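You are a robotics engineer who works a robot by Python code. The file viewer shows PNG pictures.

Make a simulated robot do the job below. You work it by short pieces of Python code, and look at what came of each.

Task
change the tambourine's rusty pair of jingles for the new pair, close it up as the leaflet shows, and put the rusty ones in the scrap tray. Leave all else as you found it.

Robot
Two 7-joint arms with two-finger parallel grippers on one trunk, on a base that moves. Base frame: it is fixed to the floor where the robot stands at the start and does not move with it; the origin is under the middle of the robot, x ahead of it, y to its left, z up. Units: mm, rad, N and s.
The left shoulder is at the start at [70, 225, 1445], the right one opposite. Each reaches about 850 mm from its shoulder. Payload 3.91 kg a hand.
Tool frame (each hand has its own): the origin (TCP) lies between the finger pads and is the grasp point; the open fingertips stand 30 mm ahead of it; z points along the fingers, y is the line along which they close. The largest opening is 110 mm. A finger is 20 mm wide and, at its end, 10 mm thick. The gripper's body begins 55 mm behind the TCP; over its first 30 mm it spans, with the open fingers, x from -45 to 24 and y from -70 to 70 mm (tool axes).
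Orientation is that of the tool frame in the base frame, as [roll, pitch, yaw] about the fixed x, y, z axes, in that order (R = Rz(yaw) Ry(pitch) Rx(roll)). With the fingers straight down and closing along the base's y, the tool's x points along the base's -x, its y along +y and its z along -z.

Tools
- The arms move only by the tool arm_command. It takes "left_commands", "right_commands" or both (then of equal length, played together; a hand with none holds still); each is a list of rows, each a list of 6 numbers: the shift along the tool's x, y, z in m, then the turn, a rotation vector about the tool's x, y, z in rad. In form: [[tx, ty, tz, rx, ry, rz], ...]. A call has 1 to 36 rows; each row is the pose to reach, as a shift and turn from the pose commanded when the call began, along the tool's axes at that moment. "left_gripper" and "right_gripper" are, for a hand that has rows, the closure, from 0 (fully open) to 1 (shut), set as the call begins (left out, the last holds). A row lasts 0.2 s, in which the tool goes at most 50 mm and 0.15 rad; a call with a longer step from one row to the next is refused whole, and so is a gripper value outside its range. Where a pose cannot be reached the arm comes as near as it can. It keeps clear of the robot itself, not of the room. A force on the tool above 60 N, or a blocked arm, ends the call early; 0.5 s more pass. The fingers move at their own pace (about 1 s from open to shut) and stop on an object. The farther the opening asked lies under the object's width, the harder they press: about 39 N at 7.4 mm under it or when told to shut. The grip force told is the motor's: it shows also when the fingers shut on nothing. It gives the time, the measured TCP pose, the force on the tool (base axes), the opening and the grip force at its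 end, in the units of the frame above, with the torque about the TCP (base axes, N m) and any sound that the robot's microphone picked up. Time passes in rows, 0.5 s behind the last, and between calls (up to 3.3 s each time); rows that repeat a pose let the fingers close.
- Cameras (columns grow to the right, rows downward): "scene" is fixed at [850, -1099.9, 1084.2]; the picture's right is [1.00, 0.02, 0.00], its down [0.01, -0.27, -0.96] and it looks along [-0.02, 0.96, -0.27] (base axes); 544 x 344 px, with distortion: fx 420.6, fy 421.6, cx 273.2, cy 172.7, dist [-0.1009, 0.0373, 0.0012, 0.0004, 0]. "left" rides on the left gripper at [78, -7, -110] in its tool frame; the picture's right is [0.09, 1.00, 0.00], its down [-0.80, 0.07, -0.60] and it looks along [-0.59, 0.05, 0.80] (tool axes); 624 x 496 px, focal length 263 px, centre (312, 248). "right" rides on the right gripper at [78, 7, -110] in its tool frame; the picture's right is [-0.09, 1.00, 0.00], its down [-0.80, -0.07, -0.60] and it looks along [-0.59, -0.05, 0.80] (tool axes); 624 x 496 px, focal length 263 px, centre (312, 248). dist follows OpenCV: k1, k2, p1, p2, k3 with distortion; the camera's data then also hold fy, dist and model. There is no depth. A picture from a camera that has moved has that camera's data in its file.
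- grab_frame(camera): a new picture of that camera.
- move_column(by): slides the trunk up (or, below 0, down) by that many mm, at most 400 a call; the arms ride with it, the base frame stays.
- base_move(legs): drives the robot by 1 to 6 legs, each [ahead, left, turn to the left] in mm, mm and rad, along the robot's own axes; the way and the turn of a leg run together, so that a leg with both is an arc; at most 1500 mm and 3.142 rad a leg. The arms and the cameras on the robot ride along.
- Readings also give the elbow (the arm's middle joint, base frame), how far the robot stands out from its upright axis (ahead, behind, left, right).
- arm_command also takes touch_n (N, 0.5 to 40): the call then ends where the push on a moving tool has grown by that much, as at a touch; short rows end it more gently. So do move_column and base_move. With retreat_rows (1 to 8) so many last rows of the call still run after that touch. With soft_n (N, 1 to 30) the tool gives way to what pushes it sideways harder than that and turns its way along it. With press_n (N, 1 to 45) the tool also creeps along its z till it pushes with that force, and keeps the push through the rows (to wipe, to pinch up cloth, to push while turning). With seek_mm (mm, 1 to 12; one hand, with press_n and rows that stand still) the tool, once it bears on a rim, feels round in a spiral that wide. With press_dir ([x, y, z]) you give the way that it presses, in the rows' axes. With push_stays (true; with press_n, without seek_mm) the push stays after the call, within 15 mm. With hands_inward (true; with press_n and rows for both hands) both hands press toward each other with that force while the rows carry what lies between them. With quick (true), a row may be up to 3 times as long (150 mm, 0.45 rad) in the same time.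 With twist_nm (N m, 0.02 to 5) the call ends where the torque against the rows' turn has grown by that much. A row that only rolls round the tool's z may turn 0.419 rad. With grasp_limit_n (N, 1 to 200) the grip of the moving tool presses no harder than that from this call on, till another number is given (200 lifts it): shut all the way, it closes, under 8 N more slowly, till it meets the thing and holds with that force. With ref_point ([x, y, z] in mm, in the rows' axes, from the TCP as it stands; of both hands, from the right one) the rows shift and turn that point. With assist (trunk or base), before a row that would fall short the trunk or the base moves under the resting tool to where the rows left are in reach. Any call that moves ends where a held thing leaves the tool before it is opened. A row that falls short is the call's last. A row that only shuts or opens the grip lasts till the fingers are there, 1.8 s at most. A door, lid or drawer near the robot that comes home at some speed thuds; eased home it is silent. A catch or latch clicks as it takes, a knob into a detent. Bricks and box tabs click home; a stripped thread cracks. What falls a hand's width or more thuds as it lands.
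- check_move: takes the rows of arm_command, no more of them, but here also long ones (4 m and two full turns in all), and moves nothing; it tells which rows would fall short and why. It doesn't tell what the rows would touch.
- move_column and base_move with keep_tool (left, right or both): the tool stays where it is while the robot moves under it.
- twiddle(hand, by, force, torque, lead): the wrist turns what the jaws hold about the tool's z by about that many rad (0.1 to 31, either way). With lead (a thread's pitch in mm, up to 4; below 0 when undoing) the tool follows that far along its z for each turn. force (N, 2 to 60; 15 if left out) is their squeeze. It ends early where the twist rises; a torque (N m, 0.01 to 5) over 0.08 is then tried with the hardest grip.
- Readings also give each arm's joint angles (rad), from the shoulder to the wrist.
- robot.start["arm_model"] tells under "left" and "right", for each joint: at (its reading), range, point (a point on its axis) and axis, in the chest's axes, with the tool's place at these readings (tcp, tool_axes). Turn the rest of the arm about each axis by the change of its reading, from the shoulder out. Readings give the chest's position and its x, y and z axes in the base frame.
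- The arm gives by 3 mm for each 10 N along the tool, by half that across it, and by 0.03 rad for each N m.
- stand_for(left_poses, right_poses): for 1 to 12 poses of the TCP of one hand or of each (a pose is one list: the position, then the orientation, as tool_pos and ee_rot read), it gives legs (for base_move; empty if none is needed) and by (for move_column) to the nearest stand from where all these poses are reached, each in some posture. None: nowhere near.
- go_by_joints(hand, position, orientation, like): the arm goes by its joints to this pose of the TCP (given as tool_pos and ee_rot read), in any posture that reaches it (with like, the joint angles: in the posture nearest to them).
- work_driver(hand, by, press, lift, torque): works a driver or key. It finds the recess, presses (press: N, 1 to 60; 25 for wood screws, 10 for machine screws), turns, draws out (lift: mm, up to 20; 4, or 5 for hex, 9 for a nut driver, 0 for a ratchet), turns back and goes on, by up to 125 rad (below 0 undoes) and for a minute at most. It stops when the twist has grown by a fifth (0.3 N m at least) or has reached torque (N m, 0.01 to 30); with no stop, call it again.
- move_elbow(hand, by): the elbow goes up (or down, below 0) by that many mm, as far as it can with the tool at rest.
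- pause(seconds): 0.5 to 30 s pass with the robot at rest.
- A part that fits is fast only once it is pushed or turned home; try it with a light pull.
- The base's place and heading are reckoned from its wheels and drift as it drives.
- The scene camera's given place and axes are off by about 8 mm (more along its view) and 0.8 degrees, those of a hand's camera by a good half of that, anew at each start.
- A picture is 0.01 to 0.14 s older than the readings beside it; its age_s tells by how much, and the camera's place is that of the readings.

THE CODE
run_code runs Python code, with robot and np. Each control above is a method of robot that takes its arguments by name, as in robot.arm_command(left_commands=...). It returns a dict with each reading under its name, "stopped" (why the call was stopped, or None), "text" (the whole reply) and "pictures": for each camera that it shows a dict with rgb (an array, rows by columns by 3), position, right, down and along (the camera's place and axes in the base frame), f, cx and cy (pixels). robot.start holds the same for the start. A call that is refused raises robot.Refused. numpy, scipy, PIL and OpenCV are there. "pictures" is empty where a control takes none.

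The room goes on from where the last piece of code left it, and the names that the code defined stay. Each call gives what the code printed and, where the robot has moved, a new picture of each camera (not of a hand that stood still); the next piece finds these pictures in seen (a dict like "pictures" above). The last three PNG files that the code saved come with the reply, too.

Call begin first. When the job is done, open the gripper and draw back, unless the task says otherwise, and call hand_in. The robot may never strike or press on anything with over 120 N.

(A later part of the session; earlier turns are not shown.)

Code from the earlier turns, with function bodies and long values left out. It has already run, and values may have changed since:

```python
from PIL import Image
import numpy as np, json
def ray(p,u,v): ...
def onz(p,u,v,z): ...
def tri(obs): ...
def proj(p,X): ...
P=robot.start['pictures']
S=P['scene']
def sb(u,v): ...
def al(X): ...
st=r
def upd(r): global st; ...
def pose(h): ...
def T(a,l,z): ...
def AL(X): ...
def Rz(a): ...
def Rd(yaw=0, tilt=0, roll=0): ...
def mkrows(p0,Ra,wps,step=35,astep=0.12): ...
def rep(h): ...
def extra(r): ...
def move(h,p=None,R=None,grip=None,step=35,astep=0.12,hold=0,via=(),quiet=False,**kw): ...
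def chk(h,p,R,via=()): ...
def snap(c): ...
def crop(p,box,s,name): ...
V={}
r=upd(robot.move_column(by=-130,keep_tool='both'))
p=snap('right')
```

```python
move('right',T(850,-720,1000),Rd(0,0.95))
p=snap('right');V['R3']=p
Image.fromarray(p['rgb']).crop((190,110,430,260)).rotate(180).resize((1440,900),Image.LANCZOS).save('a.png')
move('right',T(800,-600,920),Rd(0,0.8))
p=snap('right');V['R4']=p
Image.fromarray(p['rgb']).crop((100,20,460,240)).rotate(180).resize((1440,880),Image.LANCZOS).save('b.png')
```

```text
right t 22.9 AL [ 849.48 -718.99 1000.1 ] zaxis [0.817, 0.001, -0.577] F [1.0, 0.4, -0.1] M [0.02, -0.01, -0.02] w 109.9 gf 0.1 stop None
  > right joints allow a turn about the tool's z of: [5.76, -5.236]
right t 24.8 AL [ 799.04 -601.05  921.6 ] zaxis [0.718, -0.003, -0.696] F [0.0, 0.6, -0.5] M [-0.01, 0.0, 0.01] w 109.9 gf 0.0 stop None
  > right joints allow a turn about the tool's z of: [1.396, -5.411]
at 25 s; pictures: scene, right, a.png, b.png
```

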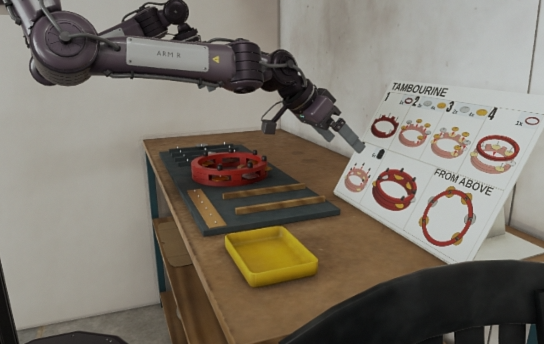

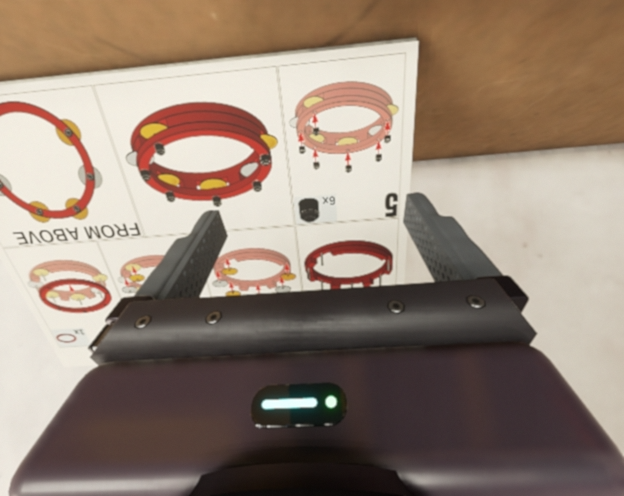

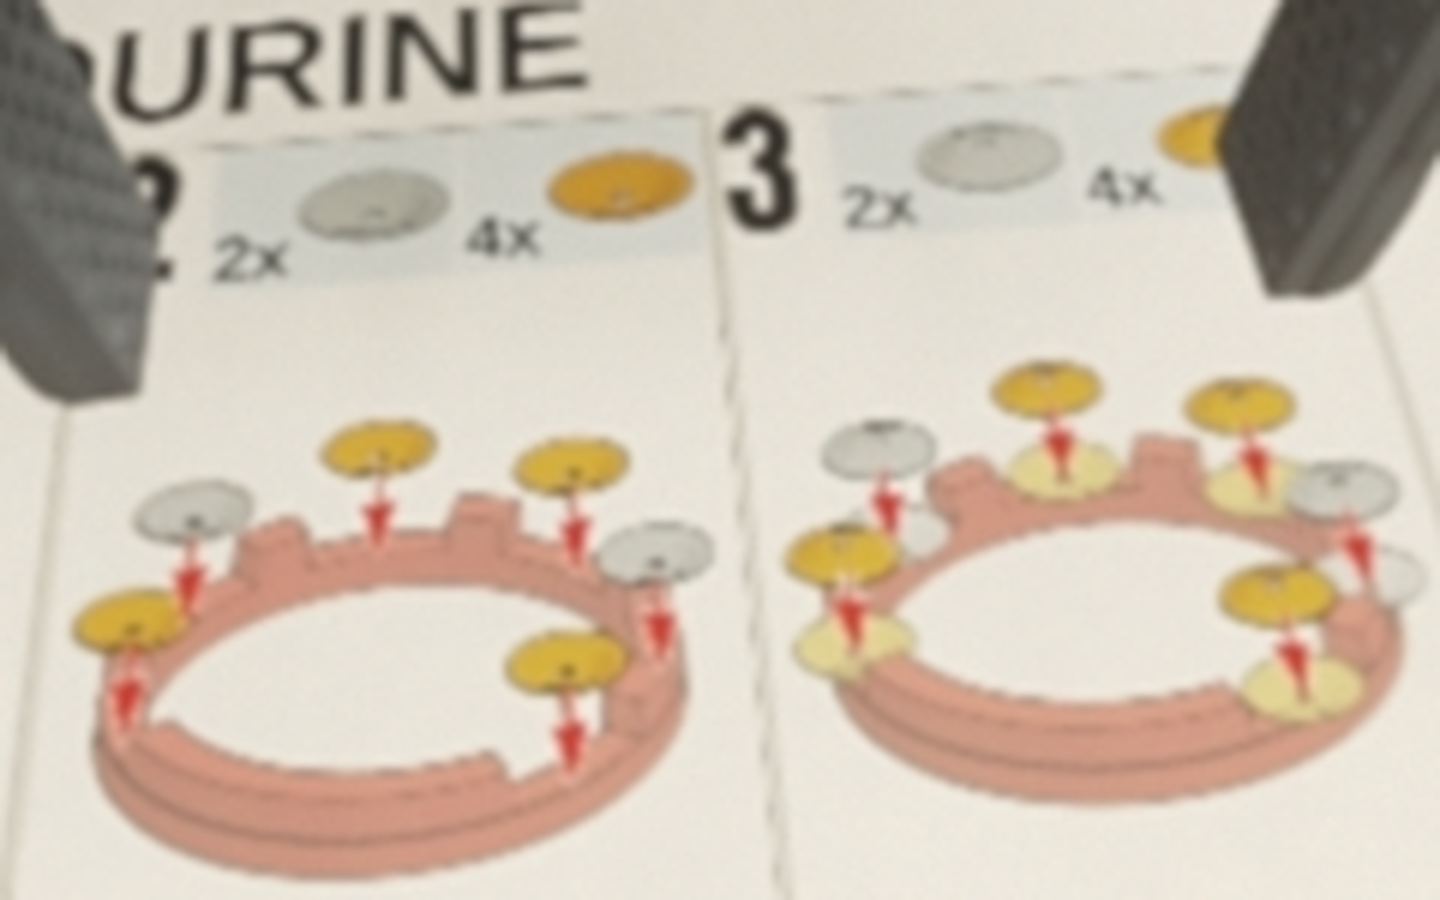

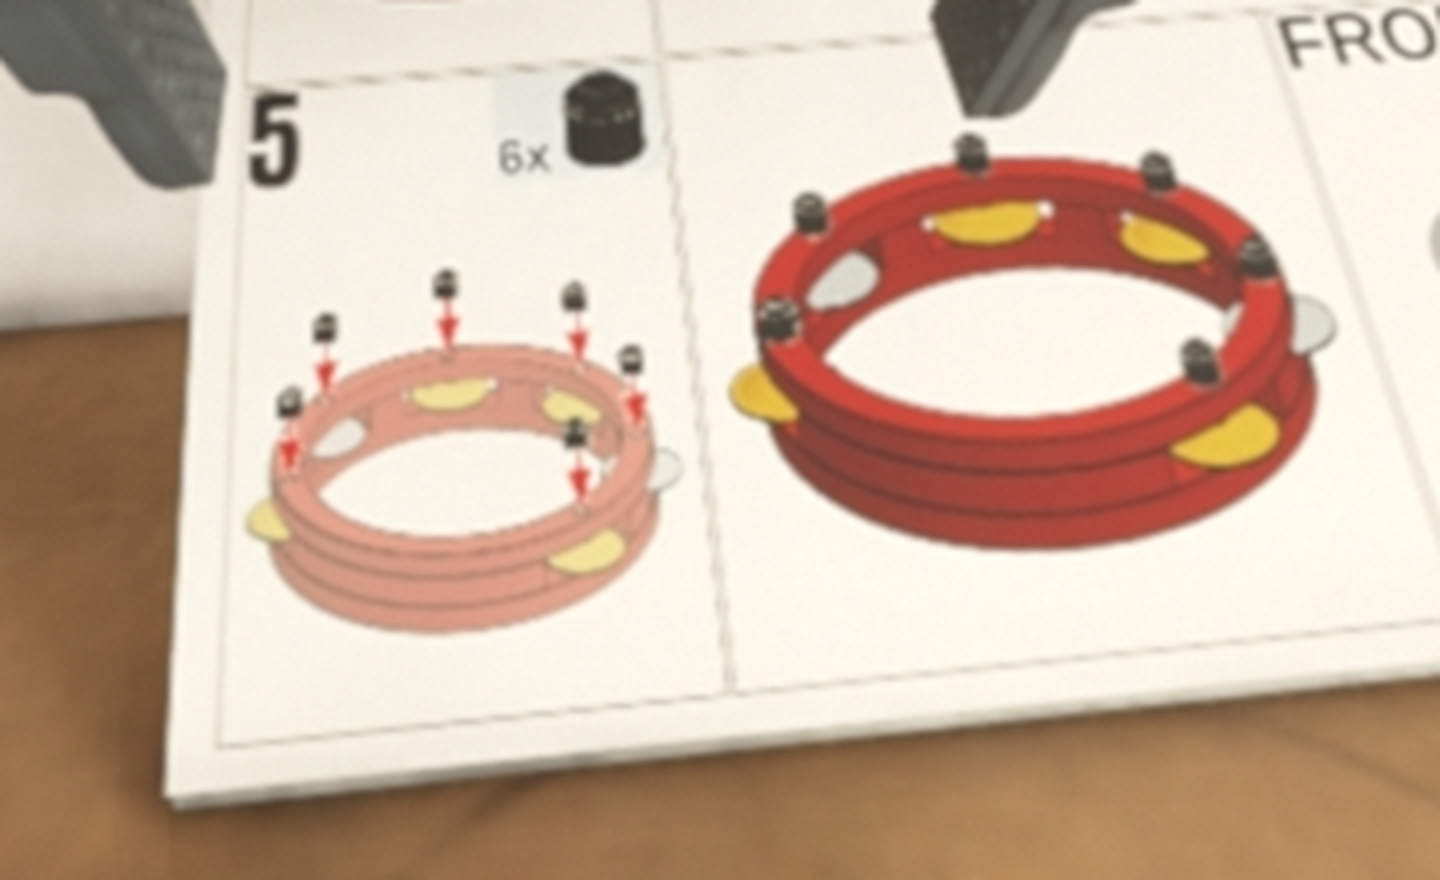

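```python
move('right',T(640,-600,980),Rd(0,0.5))
chk('right',T(480,-620,920),Rd(0,0))
move('right',T(480,-620,920),Rd(0,0))
V['R5']=snap('right')
crop(P['right'],(0,0,200,300),3,'a.png')
```

```text
right t 26.3 AL [ 639.56 -600.42  980.8 ] zaxis [0.478, 0.006, -0.879] F [1.0, -0.6, -0.5] M [-0.01, -0.01, -0.02] w 109.9 gf 0.1 stop None
  > right joints allow a turn about the tool's z of: [2.443, -4.887]
every row is in reach
right t 31.1 AL [ 480.73 -620.91  919.4 ] zaxis [-0.001, 0.001, -1.0] F [0.4, 0.1, 0.0] M [0.04, 0.03, 0.03] w 109.9 gf 0.1 stop None
  > right joints allow a turn about the tool's z of: [0.698, -5.411]
at 31 s; pictures: scene, right, a.png
```

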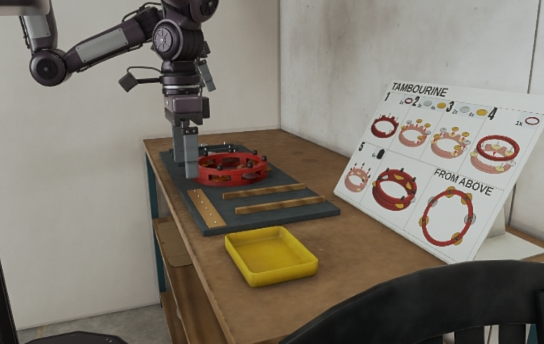

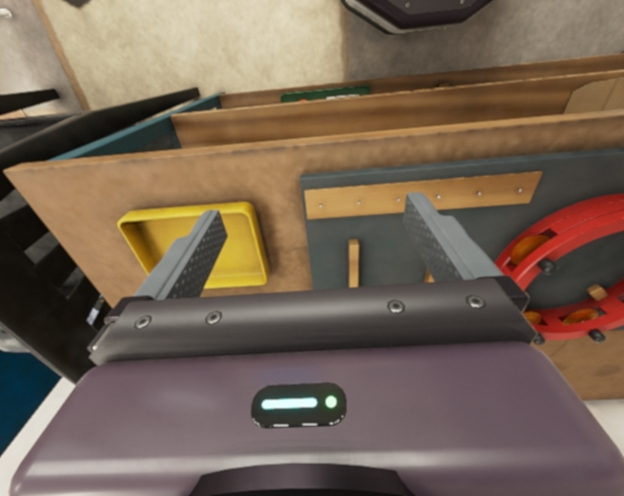

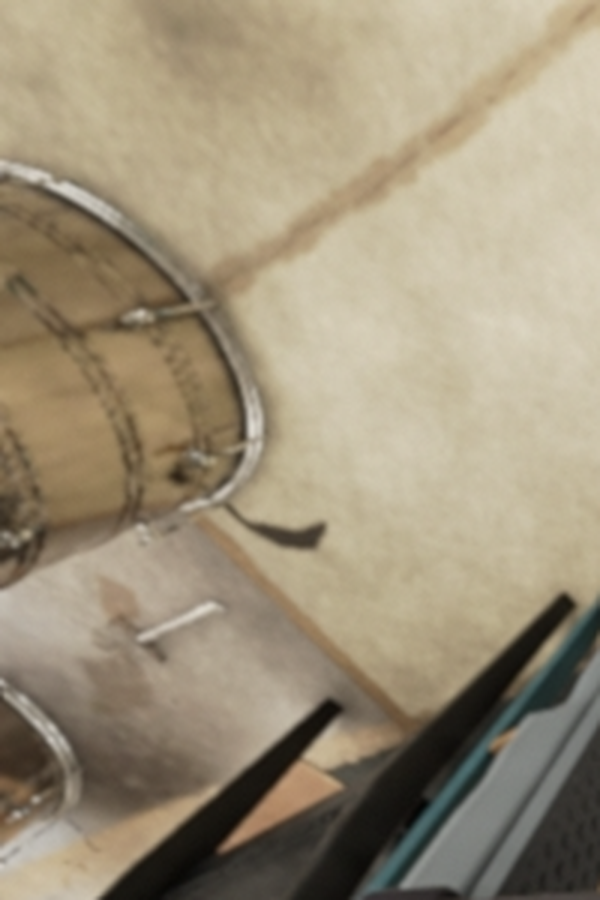

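```python
for u,v in [(0,53),(40,70),(70,100),(88,140)]:
    print(AL(onz(P['right'],u,v,0)))
print(AL(np.array([238.9,-262.3,0])))
via=[(T(380,-640,850),Rd(0,0)),(T(330,-640,720),Rd(0,0))]
chk('right',T(270,-640,640),Rd(0,0),via=via)
```

```text
[ -220.6  -1183.77     0.  ]
[ -130.46 -1112.09     0.  ]
[  -24.77 -1105.85     0.  ]
[   97.25 -1173.99     0.  ]
[ 121.57 -333.31    0.  ]
every row is in reach
at 31 s; pictures: scene
```

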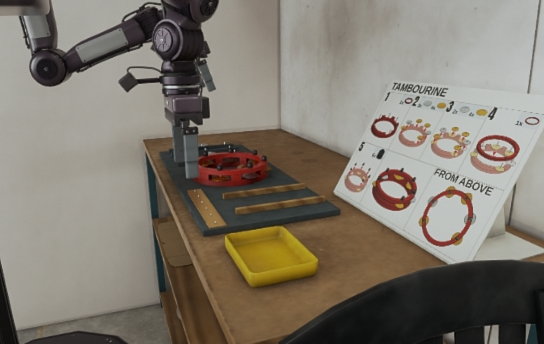

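```python
move('right',T(270,-640,640),Rd(0,0),via=via)
print(st['right_joint angles'],AL(st['right_elbow']),st['stands out'])
r=upd(robot.base_move(legs=[[25,-195,0.0]]));print(r['text'])
print(AL(np.array(st['robot x, y, heading'][:2]+[0])))
```

```text
right t 33.8 AL [ 270.61 -640.48  640.9 ] zaxis [-0.001, 0.001, -1.0] F [0.2, -0.6, -0.3] M [0.01, 0.03, -0.02] w 109.9 gf 0.0 stop None
  > right joints allow a turn about the tool's z of: [3.316, -5.236]
[0.346, 0.866, -1.826, 1.335, -0.162, -0.424, 1.792] [ 251.82 -773.06 1166.2 ] [520.0, 265.0, 295.0, 513.0]
time: 36.0
left_tool_pos: [733.9, -96.3, 1020.0]
left_ee_rot: [3.14, 0.351, -2.754]
left_ft_force: [0.4, -0.4, -0.1]
left_moment: [0.01, 0.01, 0.0]
left_width: 110.0
left_gripper_force: 0.2
left_joint angles: [0.044, 0.07, -0.195, 1.977, 0.014, -1.663, 0.208]
left_elbow: [340.6, -173.2, 1064.8]
right_tool_pos: [587.0, -663.8, 639.7]
right_ee_rot: [3.141, -0.001, -2.756]
right_ft_force: [-0.3, -0.4, 0.0]
right_moment: [0.01, 0.01, -0.02]
right_width: 109.9
right_gripper_force: 0.0
right_joint angles: [0.346, 0.864, -1.826, 1.333, -0.162, -0.426, 1.792]
right_elbow: [616.6, -796.9, 1165.6]
trunk travel left (down, up): [-858.0, 82.0]
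robot x, y, heading: [335.4, -432.6, 0.376]
stands out: [520.0, 265.0, 296.0, 514.0]
chest position: [336.3, -435.0, 1362.4]
chest axes: [[0.931, 0.365, -0.0024], [-0.365, 0.931, 0.0019], [0.003, -0.0009, 1.0]]
[ 146.27 -527.48    0.  ]
at 36 s; pictures: scene, right, left
```

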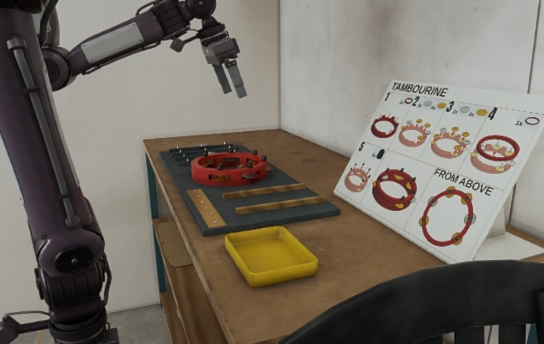

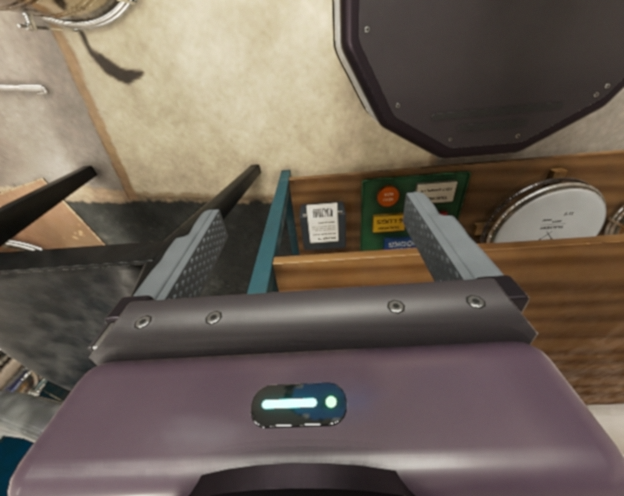

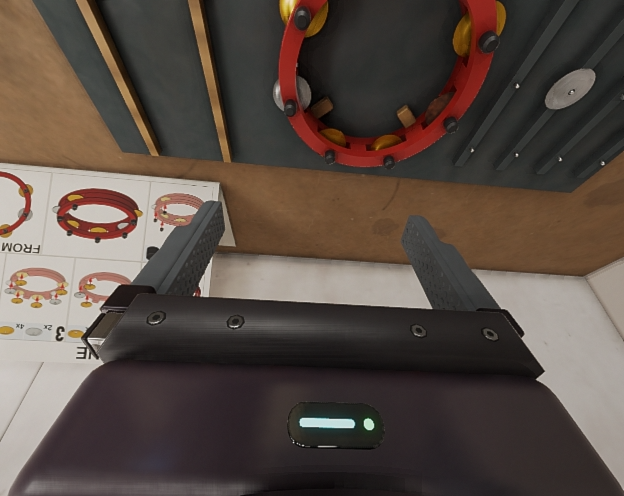

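```python
r=upd(robot.move_column(by=-80));rep('left');print(st['chest position'])
C={}
def view(name,p,R,save=True,**kw):
    move('left',p,R,hold=1,**kw)
    r=upd(robot.grab_frame(camera='left')) if False else None
    g=robot.grab_frame(camera='left')
    pic=g['pictures']['left']; pic['tcp'],pic['R']=pose('left'); C[name]=pic
    return pic
g=robot.grab_frame(camera='left');print(g.keys());print(g['text'])
view('c1',T(680,-290,890),Rd(0,-0.2))
view('c2',T(660,-130,860),Rd(0,0))
view('c3',T(640,-470,870),Rd(0,0))
for i,n in enumerate(['c1','c2','c3']): crop(C[n],(0,0,624,310),2,'abc'[i]+'.png')
```

```text
left t 37.5 AL [ 642.72 -366.22  939.4 ] zaxis [0.344, 0.001, -0.939] F [0.2, -0.7, 0.2] M [0.01, 0.01, 0.03] w 110.0 gf 0.1 stop None
[335.5, -433.9, 1283.7]
dict_keys(['stopped', 'text', 'taken', 'pictures'])
taken
left t 39.3 AL [ 650.57 -349.98  927.6 ] zaxis [0.229, -0.0, -0.973] F [0.2, 0.4, 0.0] M [-0.03, -0.01, 0.01] w 110.0 gf 0.1 stop None
  > left hand out of reach, approached as far as the arm can: row 2 (row 2: the arm would meet the robot's body; short by 19.0 mm and 0.105 rad)
  > left joints allow a turn about the tool's z of: [0.0, -3.665]
left t 39.7 AL [ 651.58 -346.19  926.4 ] zaxis [0.229, -0.0, -0.973] F [1.0, 0.1, 0.6] M [-0.04, 0.0, -0.02] w 110.0 gf 0.1 stop None
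  > left hand out of reach, approached as far as the arm can: row 1 (row 1: the arm would meet the robot's body; short by 31.0 mm and 0.035 rad)
  > left joints allow a turn about the tool's z of: [0.0, -3.665]
left t 41.0 AL [ 641.96 -462.74  872.8 ] zaxis [0.018, 0.001, -1.0] F [0.0, -0.6, -0.4] M [0.01, -0.01, -0.03] w 110.0 gf 0.0 stop None
  > left hand out of reach, approached as far as the arm can: row 4 (row 4: the arm would meet the robot's body; short by 8.0 mm and 0.017 rad)
  > left joints allow a turn about the tool's z of: [0.0, -3.665]
at 41 s; pictures: scene, right, left, a.png, b.png, c.png
```

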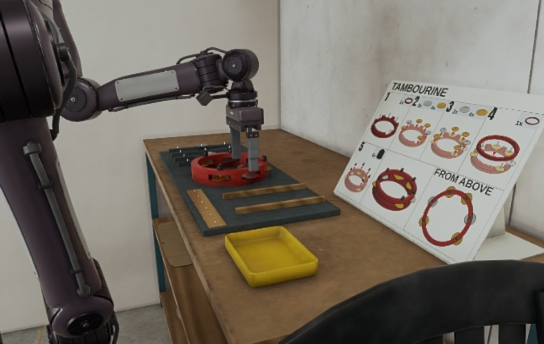

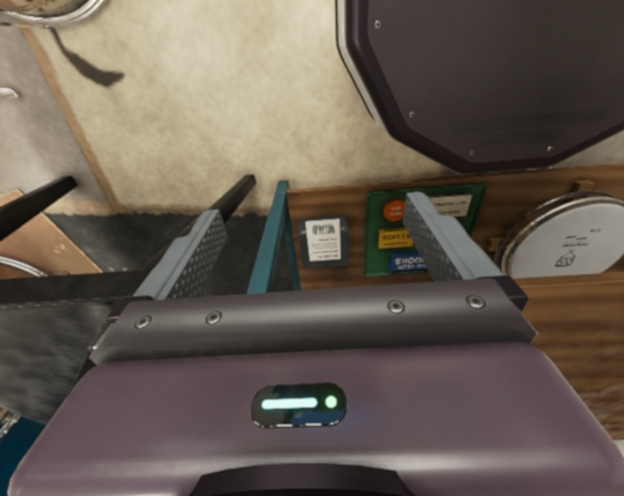

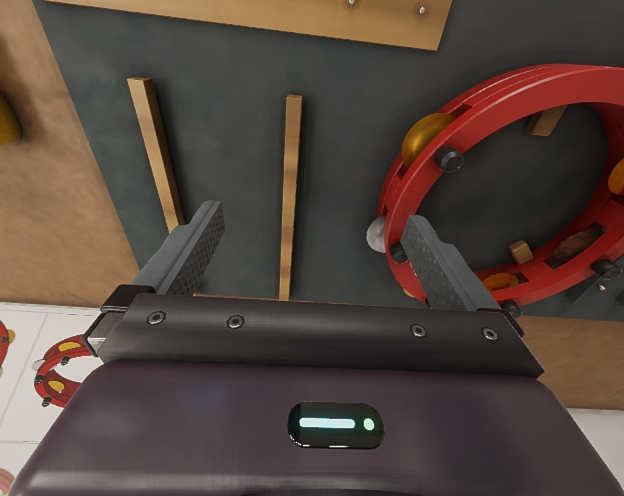

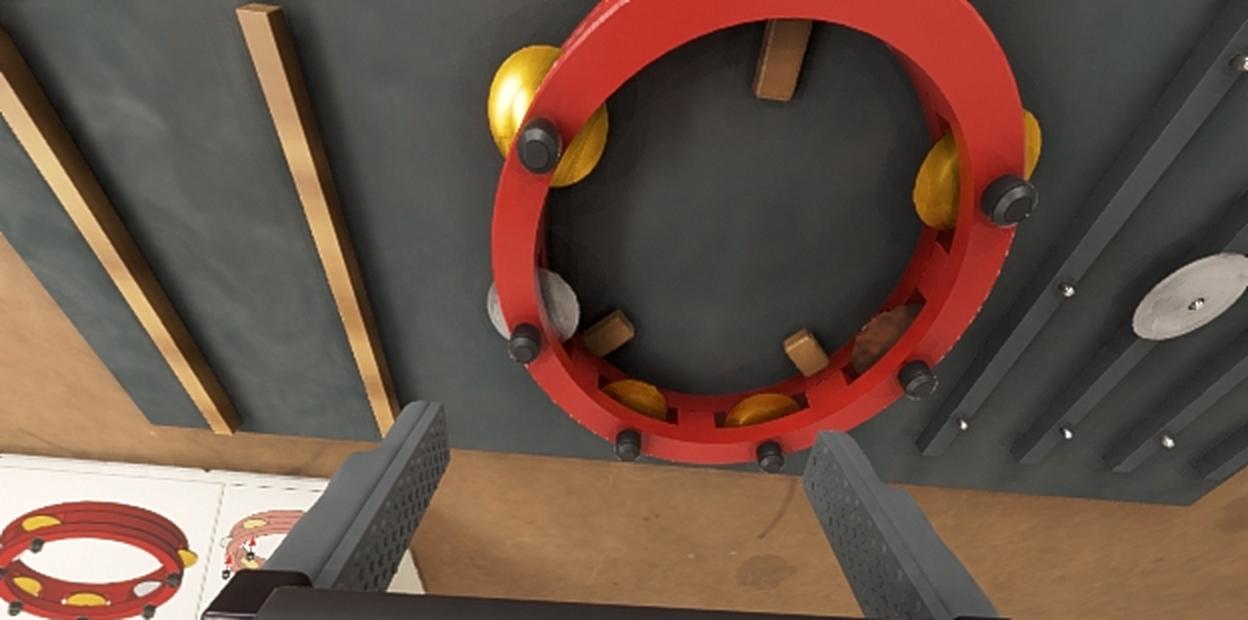

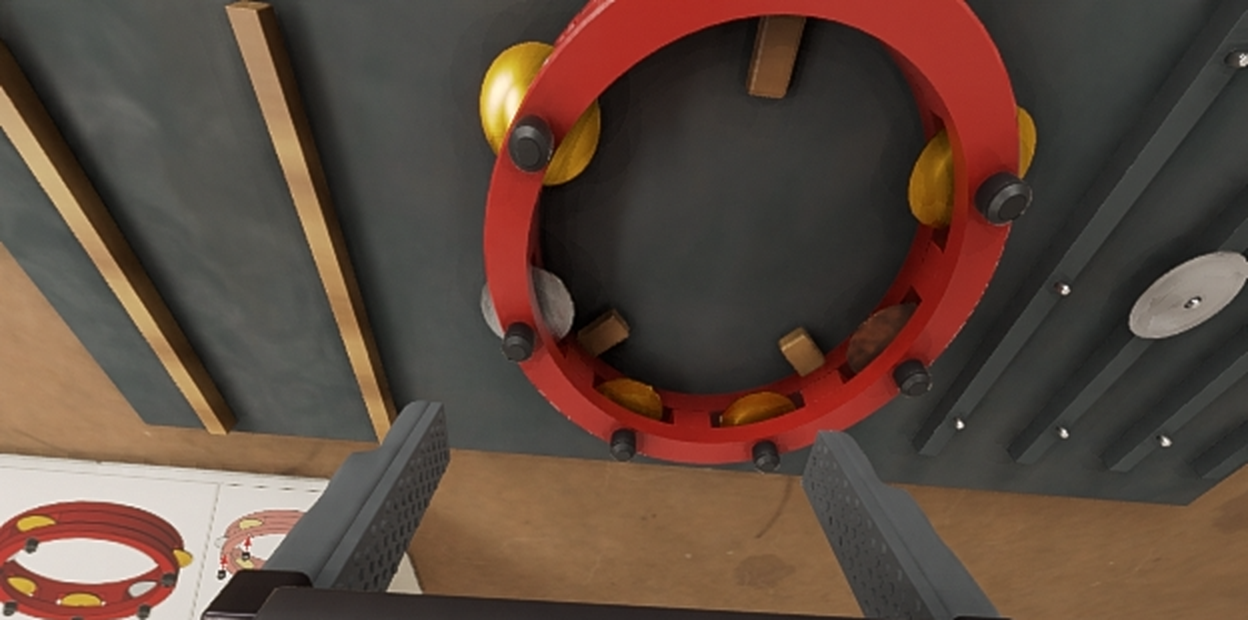

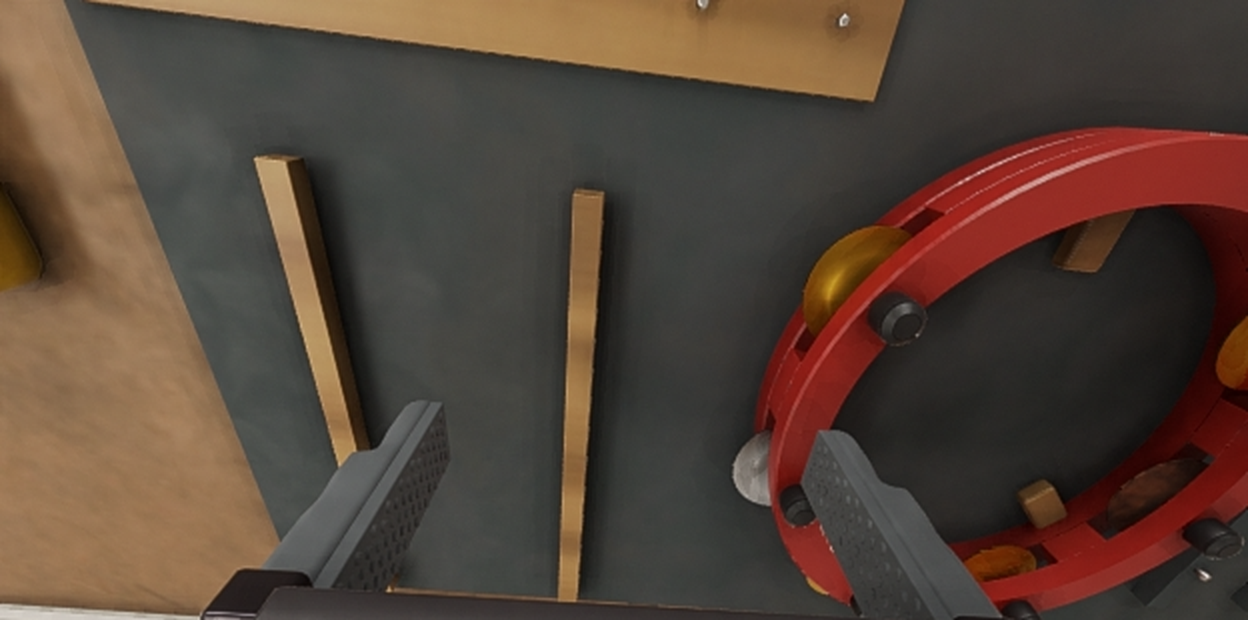

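```python
print(st['left_joint angles'],AL(st['left_elbow']))
chk('left',T(640,-400,890),Rd(np.pi/2,0),via=[(T(642,-463,873),Rd(0.8,0))])
view('c4',T(640,-400,890),Rd(np.pi/2,0),via=[(T(642,-463,873),Rd(0.8,0))])
print(st['left_joint angles'],AL(st['left_elbow']),st['chest position'])
```

```text
[0.232, -0.15, -0.197, 1.546, -0.438, -1.808, 0.67] [ 306.55 -355.31 1000.1 ]
every row is in reach
left t 44.2 AL [ 639.62 -402.02  892.2 ] zaxis [-0.004, 0.003, -1.0] F [0.2, -0.8, -0.2] M [0.01, 0.0, -0.01] w 110.0 gf 0.1 stop None
  > left joints allow a turn about the tool's z of: [1.396, -1.92]
[0.223, 0.01, -0.295, 1.665, 0.232, -1.887, 1.646] [ 302.88 -312.31  995.8 ] [336.8, -433.8, 1282.3]
at 44 s; pictures: scene, left
```

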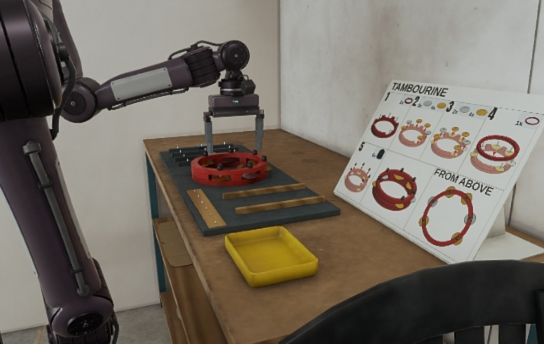

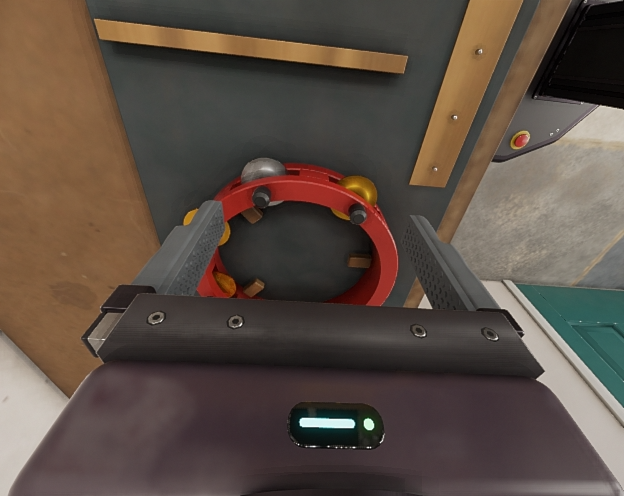

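```python
r=upd(robot.move_column(by=45,keep_tool='left'));rep('left');print(st['chest position'])
H=np.pi/2
view('c5',T(650,-230,880),Rd(H,0))
view('c6',T(650,-110,880),Rd(H,-0.15))
view('c7',T(620,-330,880),Rd(2.9,0))
for i,n in enumerate(['c5','c6','c7']): crop(C[n],(0,0,624,310),2,'abc'[i]+'.png')
```

```text
left t 45.6 AL [ 639.77 -401.65  892.  ] zaxis [-0.005, 0.004, -1.0] F [0.1, 0.4, -0.2] M [0.0, 0.02, 0.01] w 110.0 gf 0.0 stop None
[337.0, -433.2, 1325.3]
left t 47.3 AL [ 648.77 -229.39  880.  ] zaxis [0.004, -0.004, -1.0] F [0.1, -0.2, 0.1] M [0.02, -0.02, 0.01] w 110.0 gf 0.0 stop None
  > left joints allow a turn about the tool's z of: [1.222, -2.618]
left t 48.7 AL [ 649.77 -109.62  879.8 ] zaxis [-0.0, -0.148, -0.989] F [-0.2, -0.5, -0.9] M [0.03, 0.0, -0.01] w 110.0 gf 0.0 stop None
  > left joints allow a turn about the tool's z of: [0.873, -3.142]
left t 51.4 AL [ 620.14 -331.14  880.4 ] zaxis [-0.002, -0.001, -1.0] F [0.5, 0.4, 0.4] M [0.01, 0.02, -0.02] w 110.0 gf 0.1 stop None
  > left joints allow a turn about the tool's z of: [2.793, -1.047]
at 51 s; pictures: scene, right, left, a.png, b.png, c.png
```

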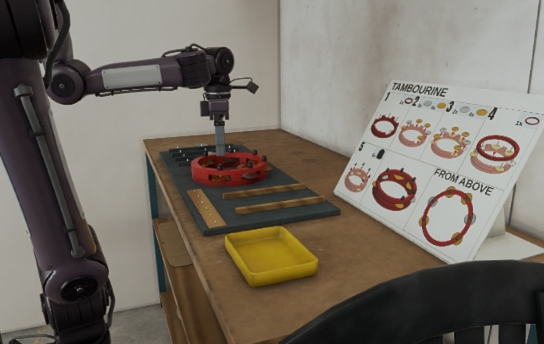

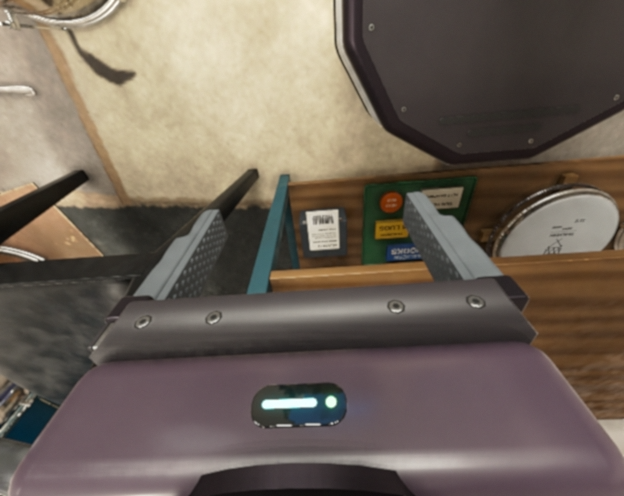

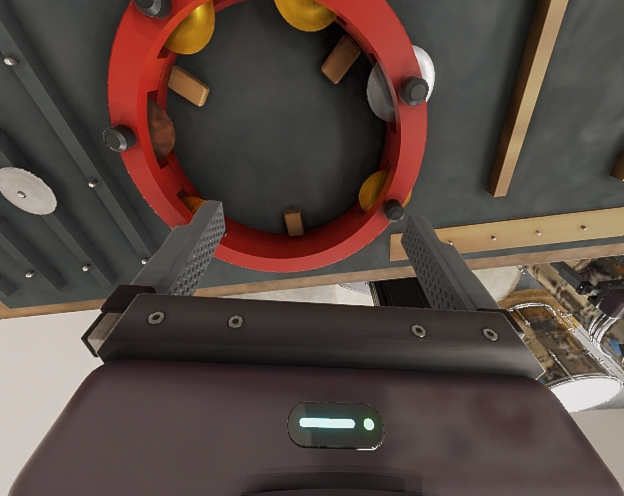

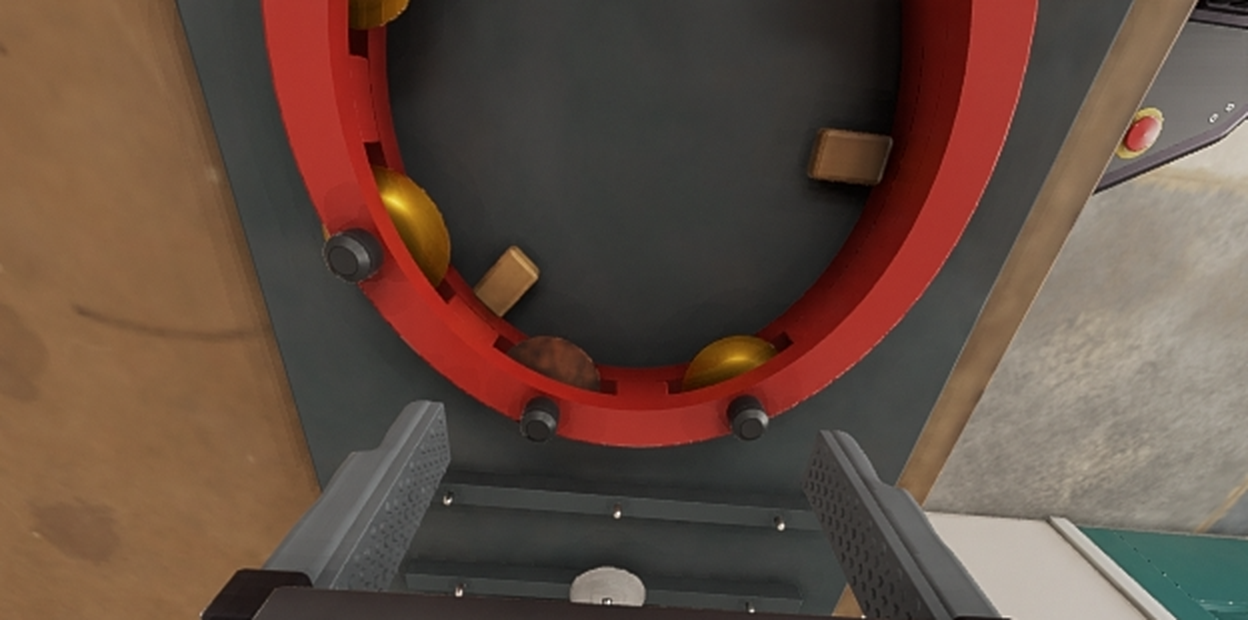

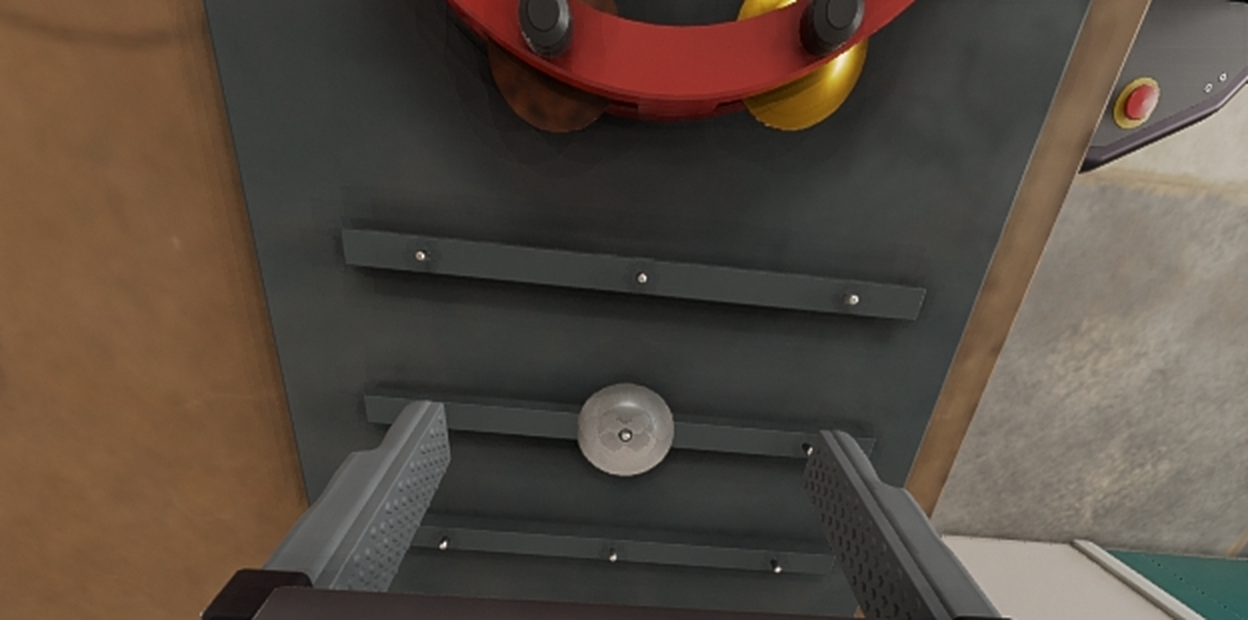

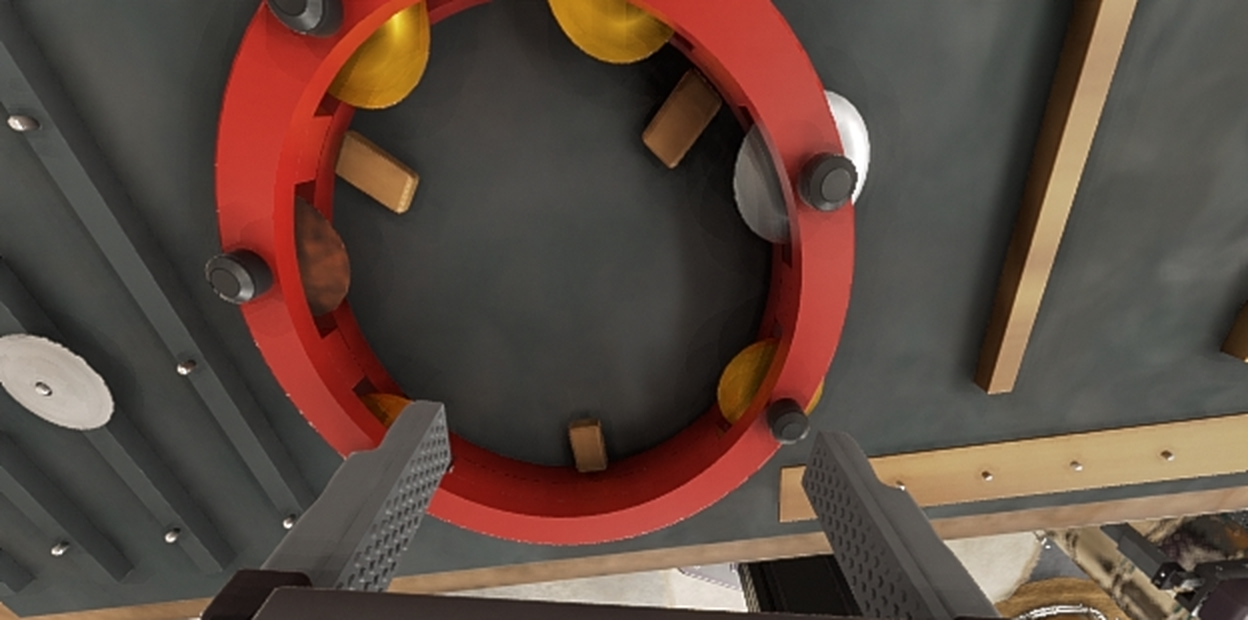

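```python
view('c8',T(600,-290,930),Rd(np.pi,-0.15))
view('c9',T(520,-490,850),Rd(np.pi,0))
view('c10',T(540,-480,860),Rd(H,0))
for i,n in enumerate(['c8','c9','c10']): crop(C[n],(0,0,624,310),2,'abc'[i]+'.png')
```

```text
left t 52.6 AL [ 601.25 -290.22  929.1 ] zaxis [0.154, -0.005, -0.988] F [-0.1, -0.4, 0.5] M [0.01, 0.01, -0.04] w 110.0 gf 0.1 stop None
  > left joints allow a turn about the tool's z of: [2.793, -0.698]
left t 54.7 AL [ 518.89 -487.2   850.1 ] zaxis [0.001, 0.005, -1.0] F [0.6, 0.0, 0.0] M [-0.01, 0.04, -0.02] w 110.0 gf 0.0 stop None
  > left joints allow a turn about the tool's z of: [3.665, -0.349]
left t 58.0 AL [ 539.75 -481.91  860.3 ] zaxis [-0.006, 0.003, -1.0] F [0.0, 0.0, 0.6] M [0.01, 0.03, 0.04] w 110.0 gf 0.1 stop None
  > left joints allow a turn about the tool's z of: [1.92, -1.92]
at 58 s; pictures: scene, left, a.png, b.png, c.png
```

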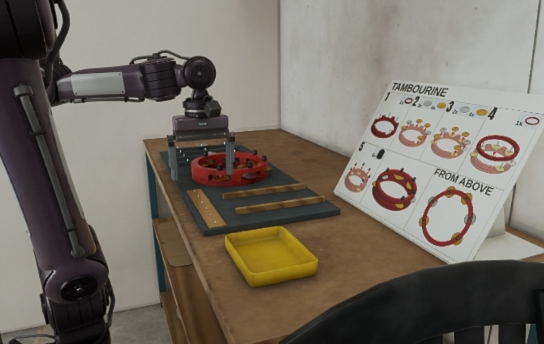

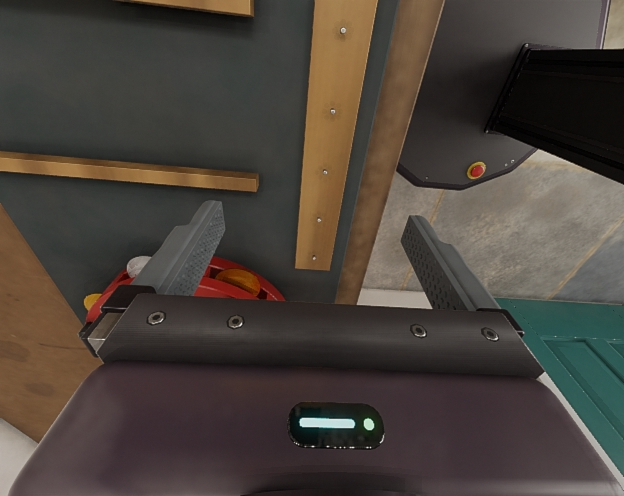

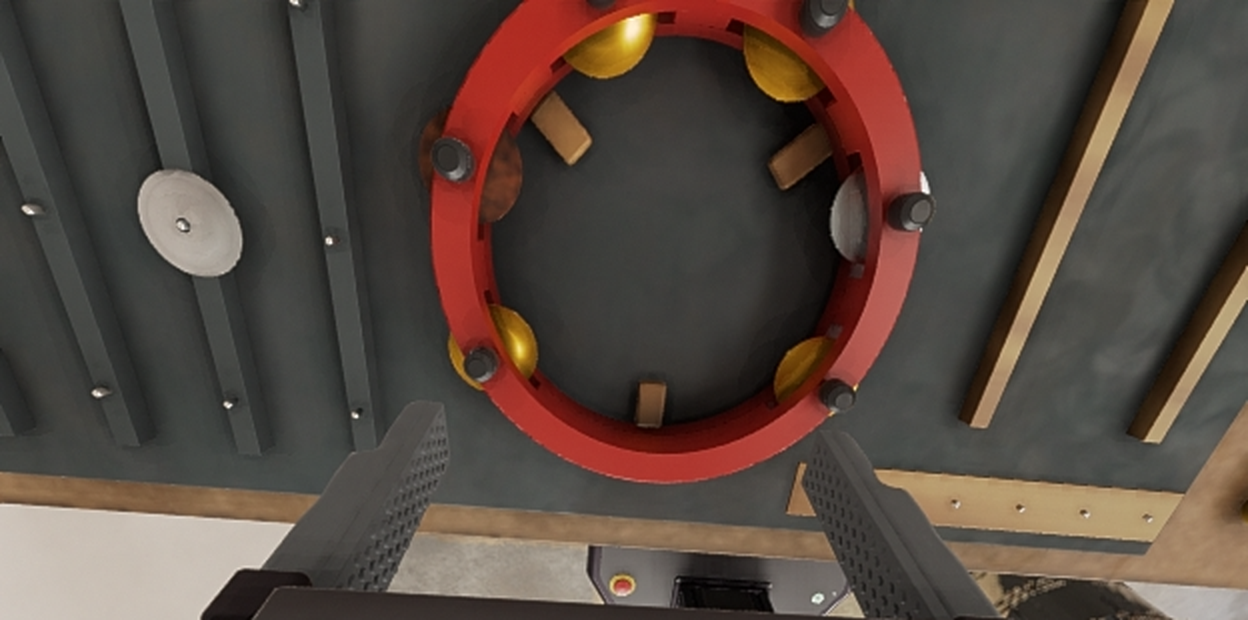

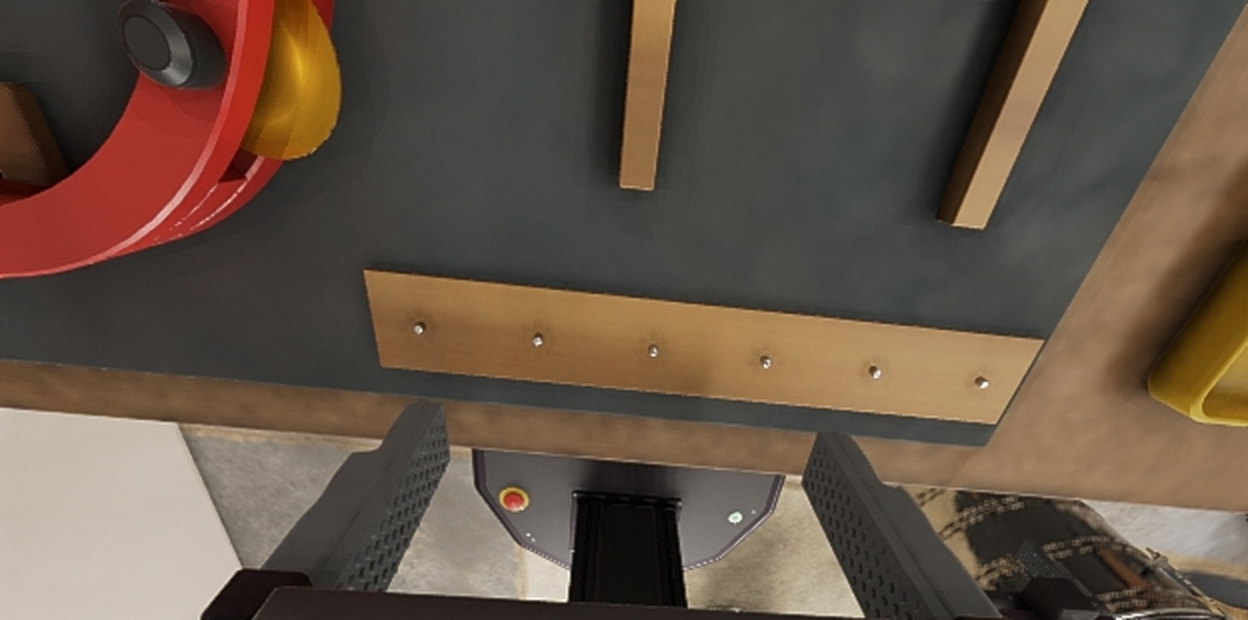

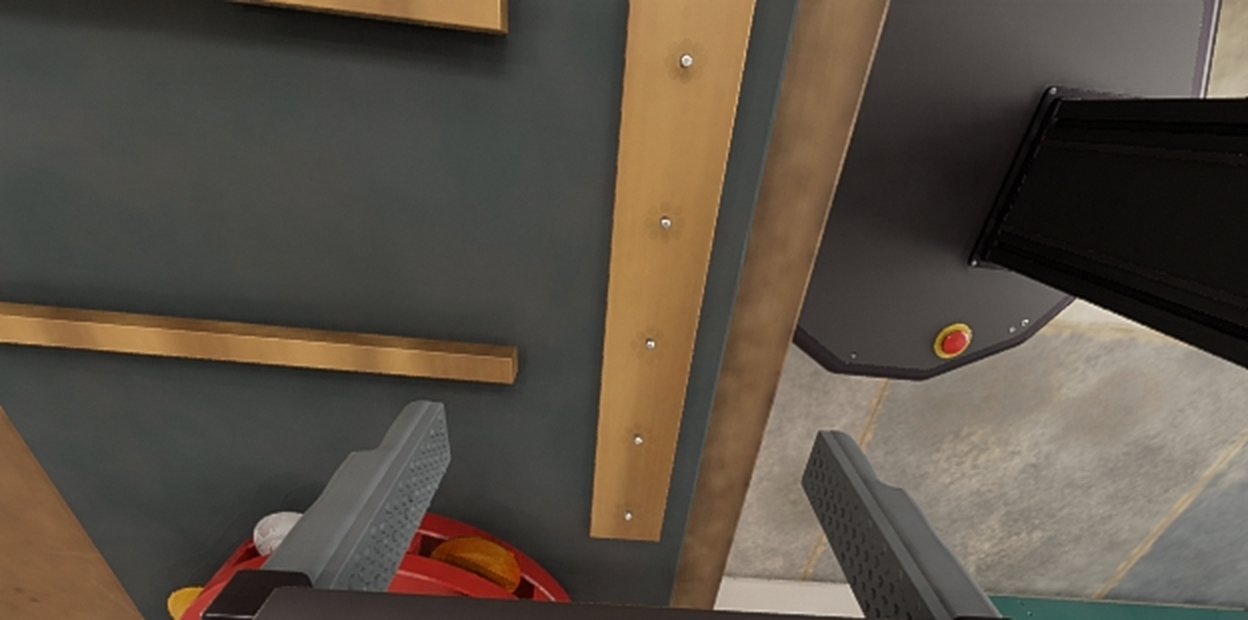

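```python
view('c11',T(650,-280,920),Rd(H,-0.1))
view('c12',T(670,-250,860),Rd(0.6,0))
view('c13',T(620,-70,860),Rd(np.pi,0),via=[(T(650,-200,870),Rd(1.8,0))])
for i,n in enumerate(['c11','c12','c13']): crop(C[n],(0,0,624,310),2,'abc'[i]+'.png')
```

```text
left t 60.2 AL [ 648.52 -278.79  918.1 ] zaxis [-0.002, -0.102, -0.995] F [-1.4, -0.7, 0.1] M [-0.01, -0.01, 0.0] w 110.0 gf 0.0 stop None
  > left joints allow a turn about the tool's z of: [0.873, -2.443]
left t 62.3 AL [ 672.17 -250.87  861.5 ] zaxis [-0.0, -0.001, -1.0] F [0.2, 0.1, 0.6] M [0.0, 0.03, -0.01] w 110.0 gf 0.0 stop None
  > left joints allow a turn about the tool's z of: [4.712, -3.84]
left t 67.4 AL [619.12 -68.64 859.3 ] zaxis [-0.001, -0.001, -1.0] F [-0.4, -0.9, -0.7] M [-0.01, -0.04, 0.01] w 110.0 gf 0.1 stop None
  > left joints allow a turn about the tool's z of: [6.283, -1.745]
at 67 s; pictures: scene, left, a.png, b.png, c.png
```

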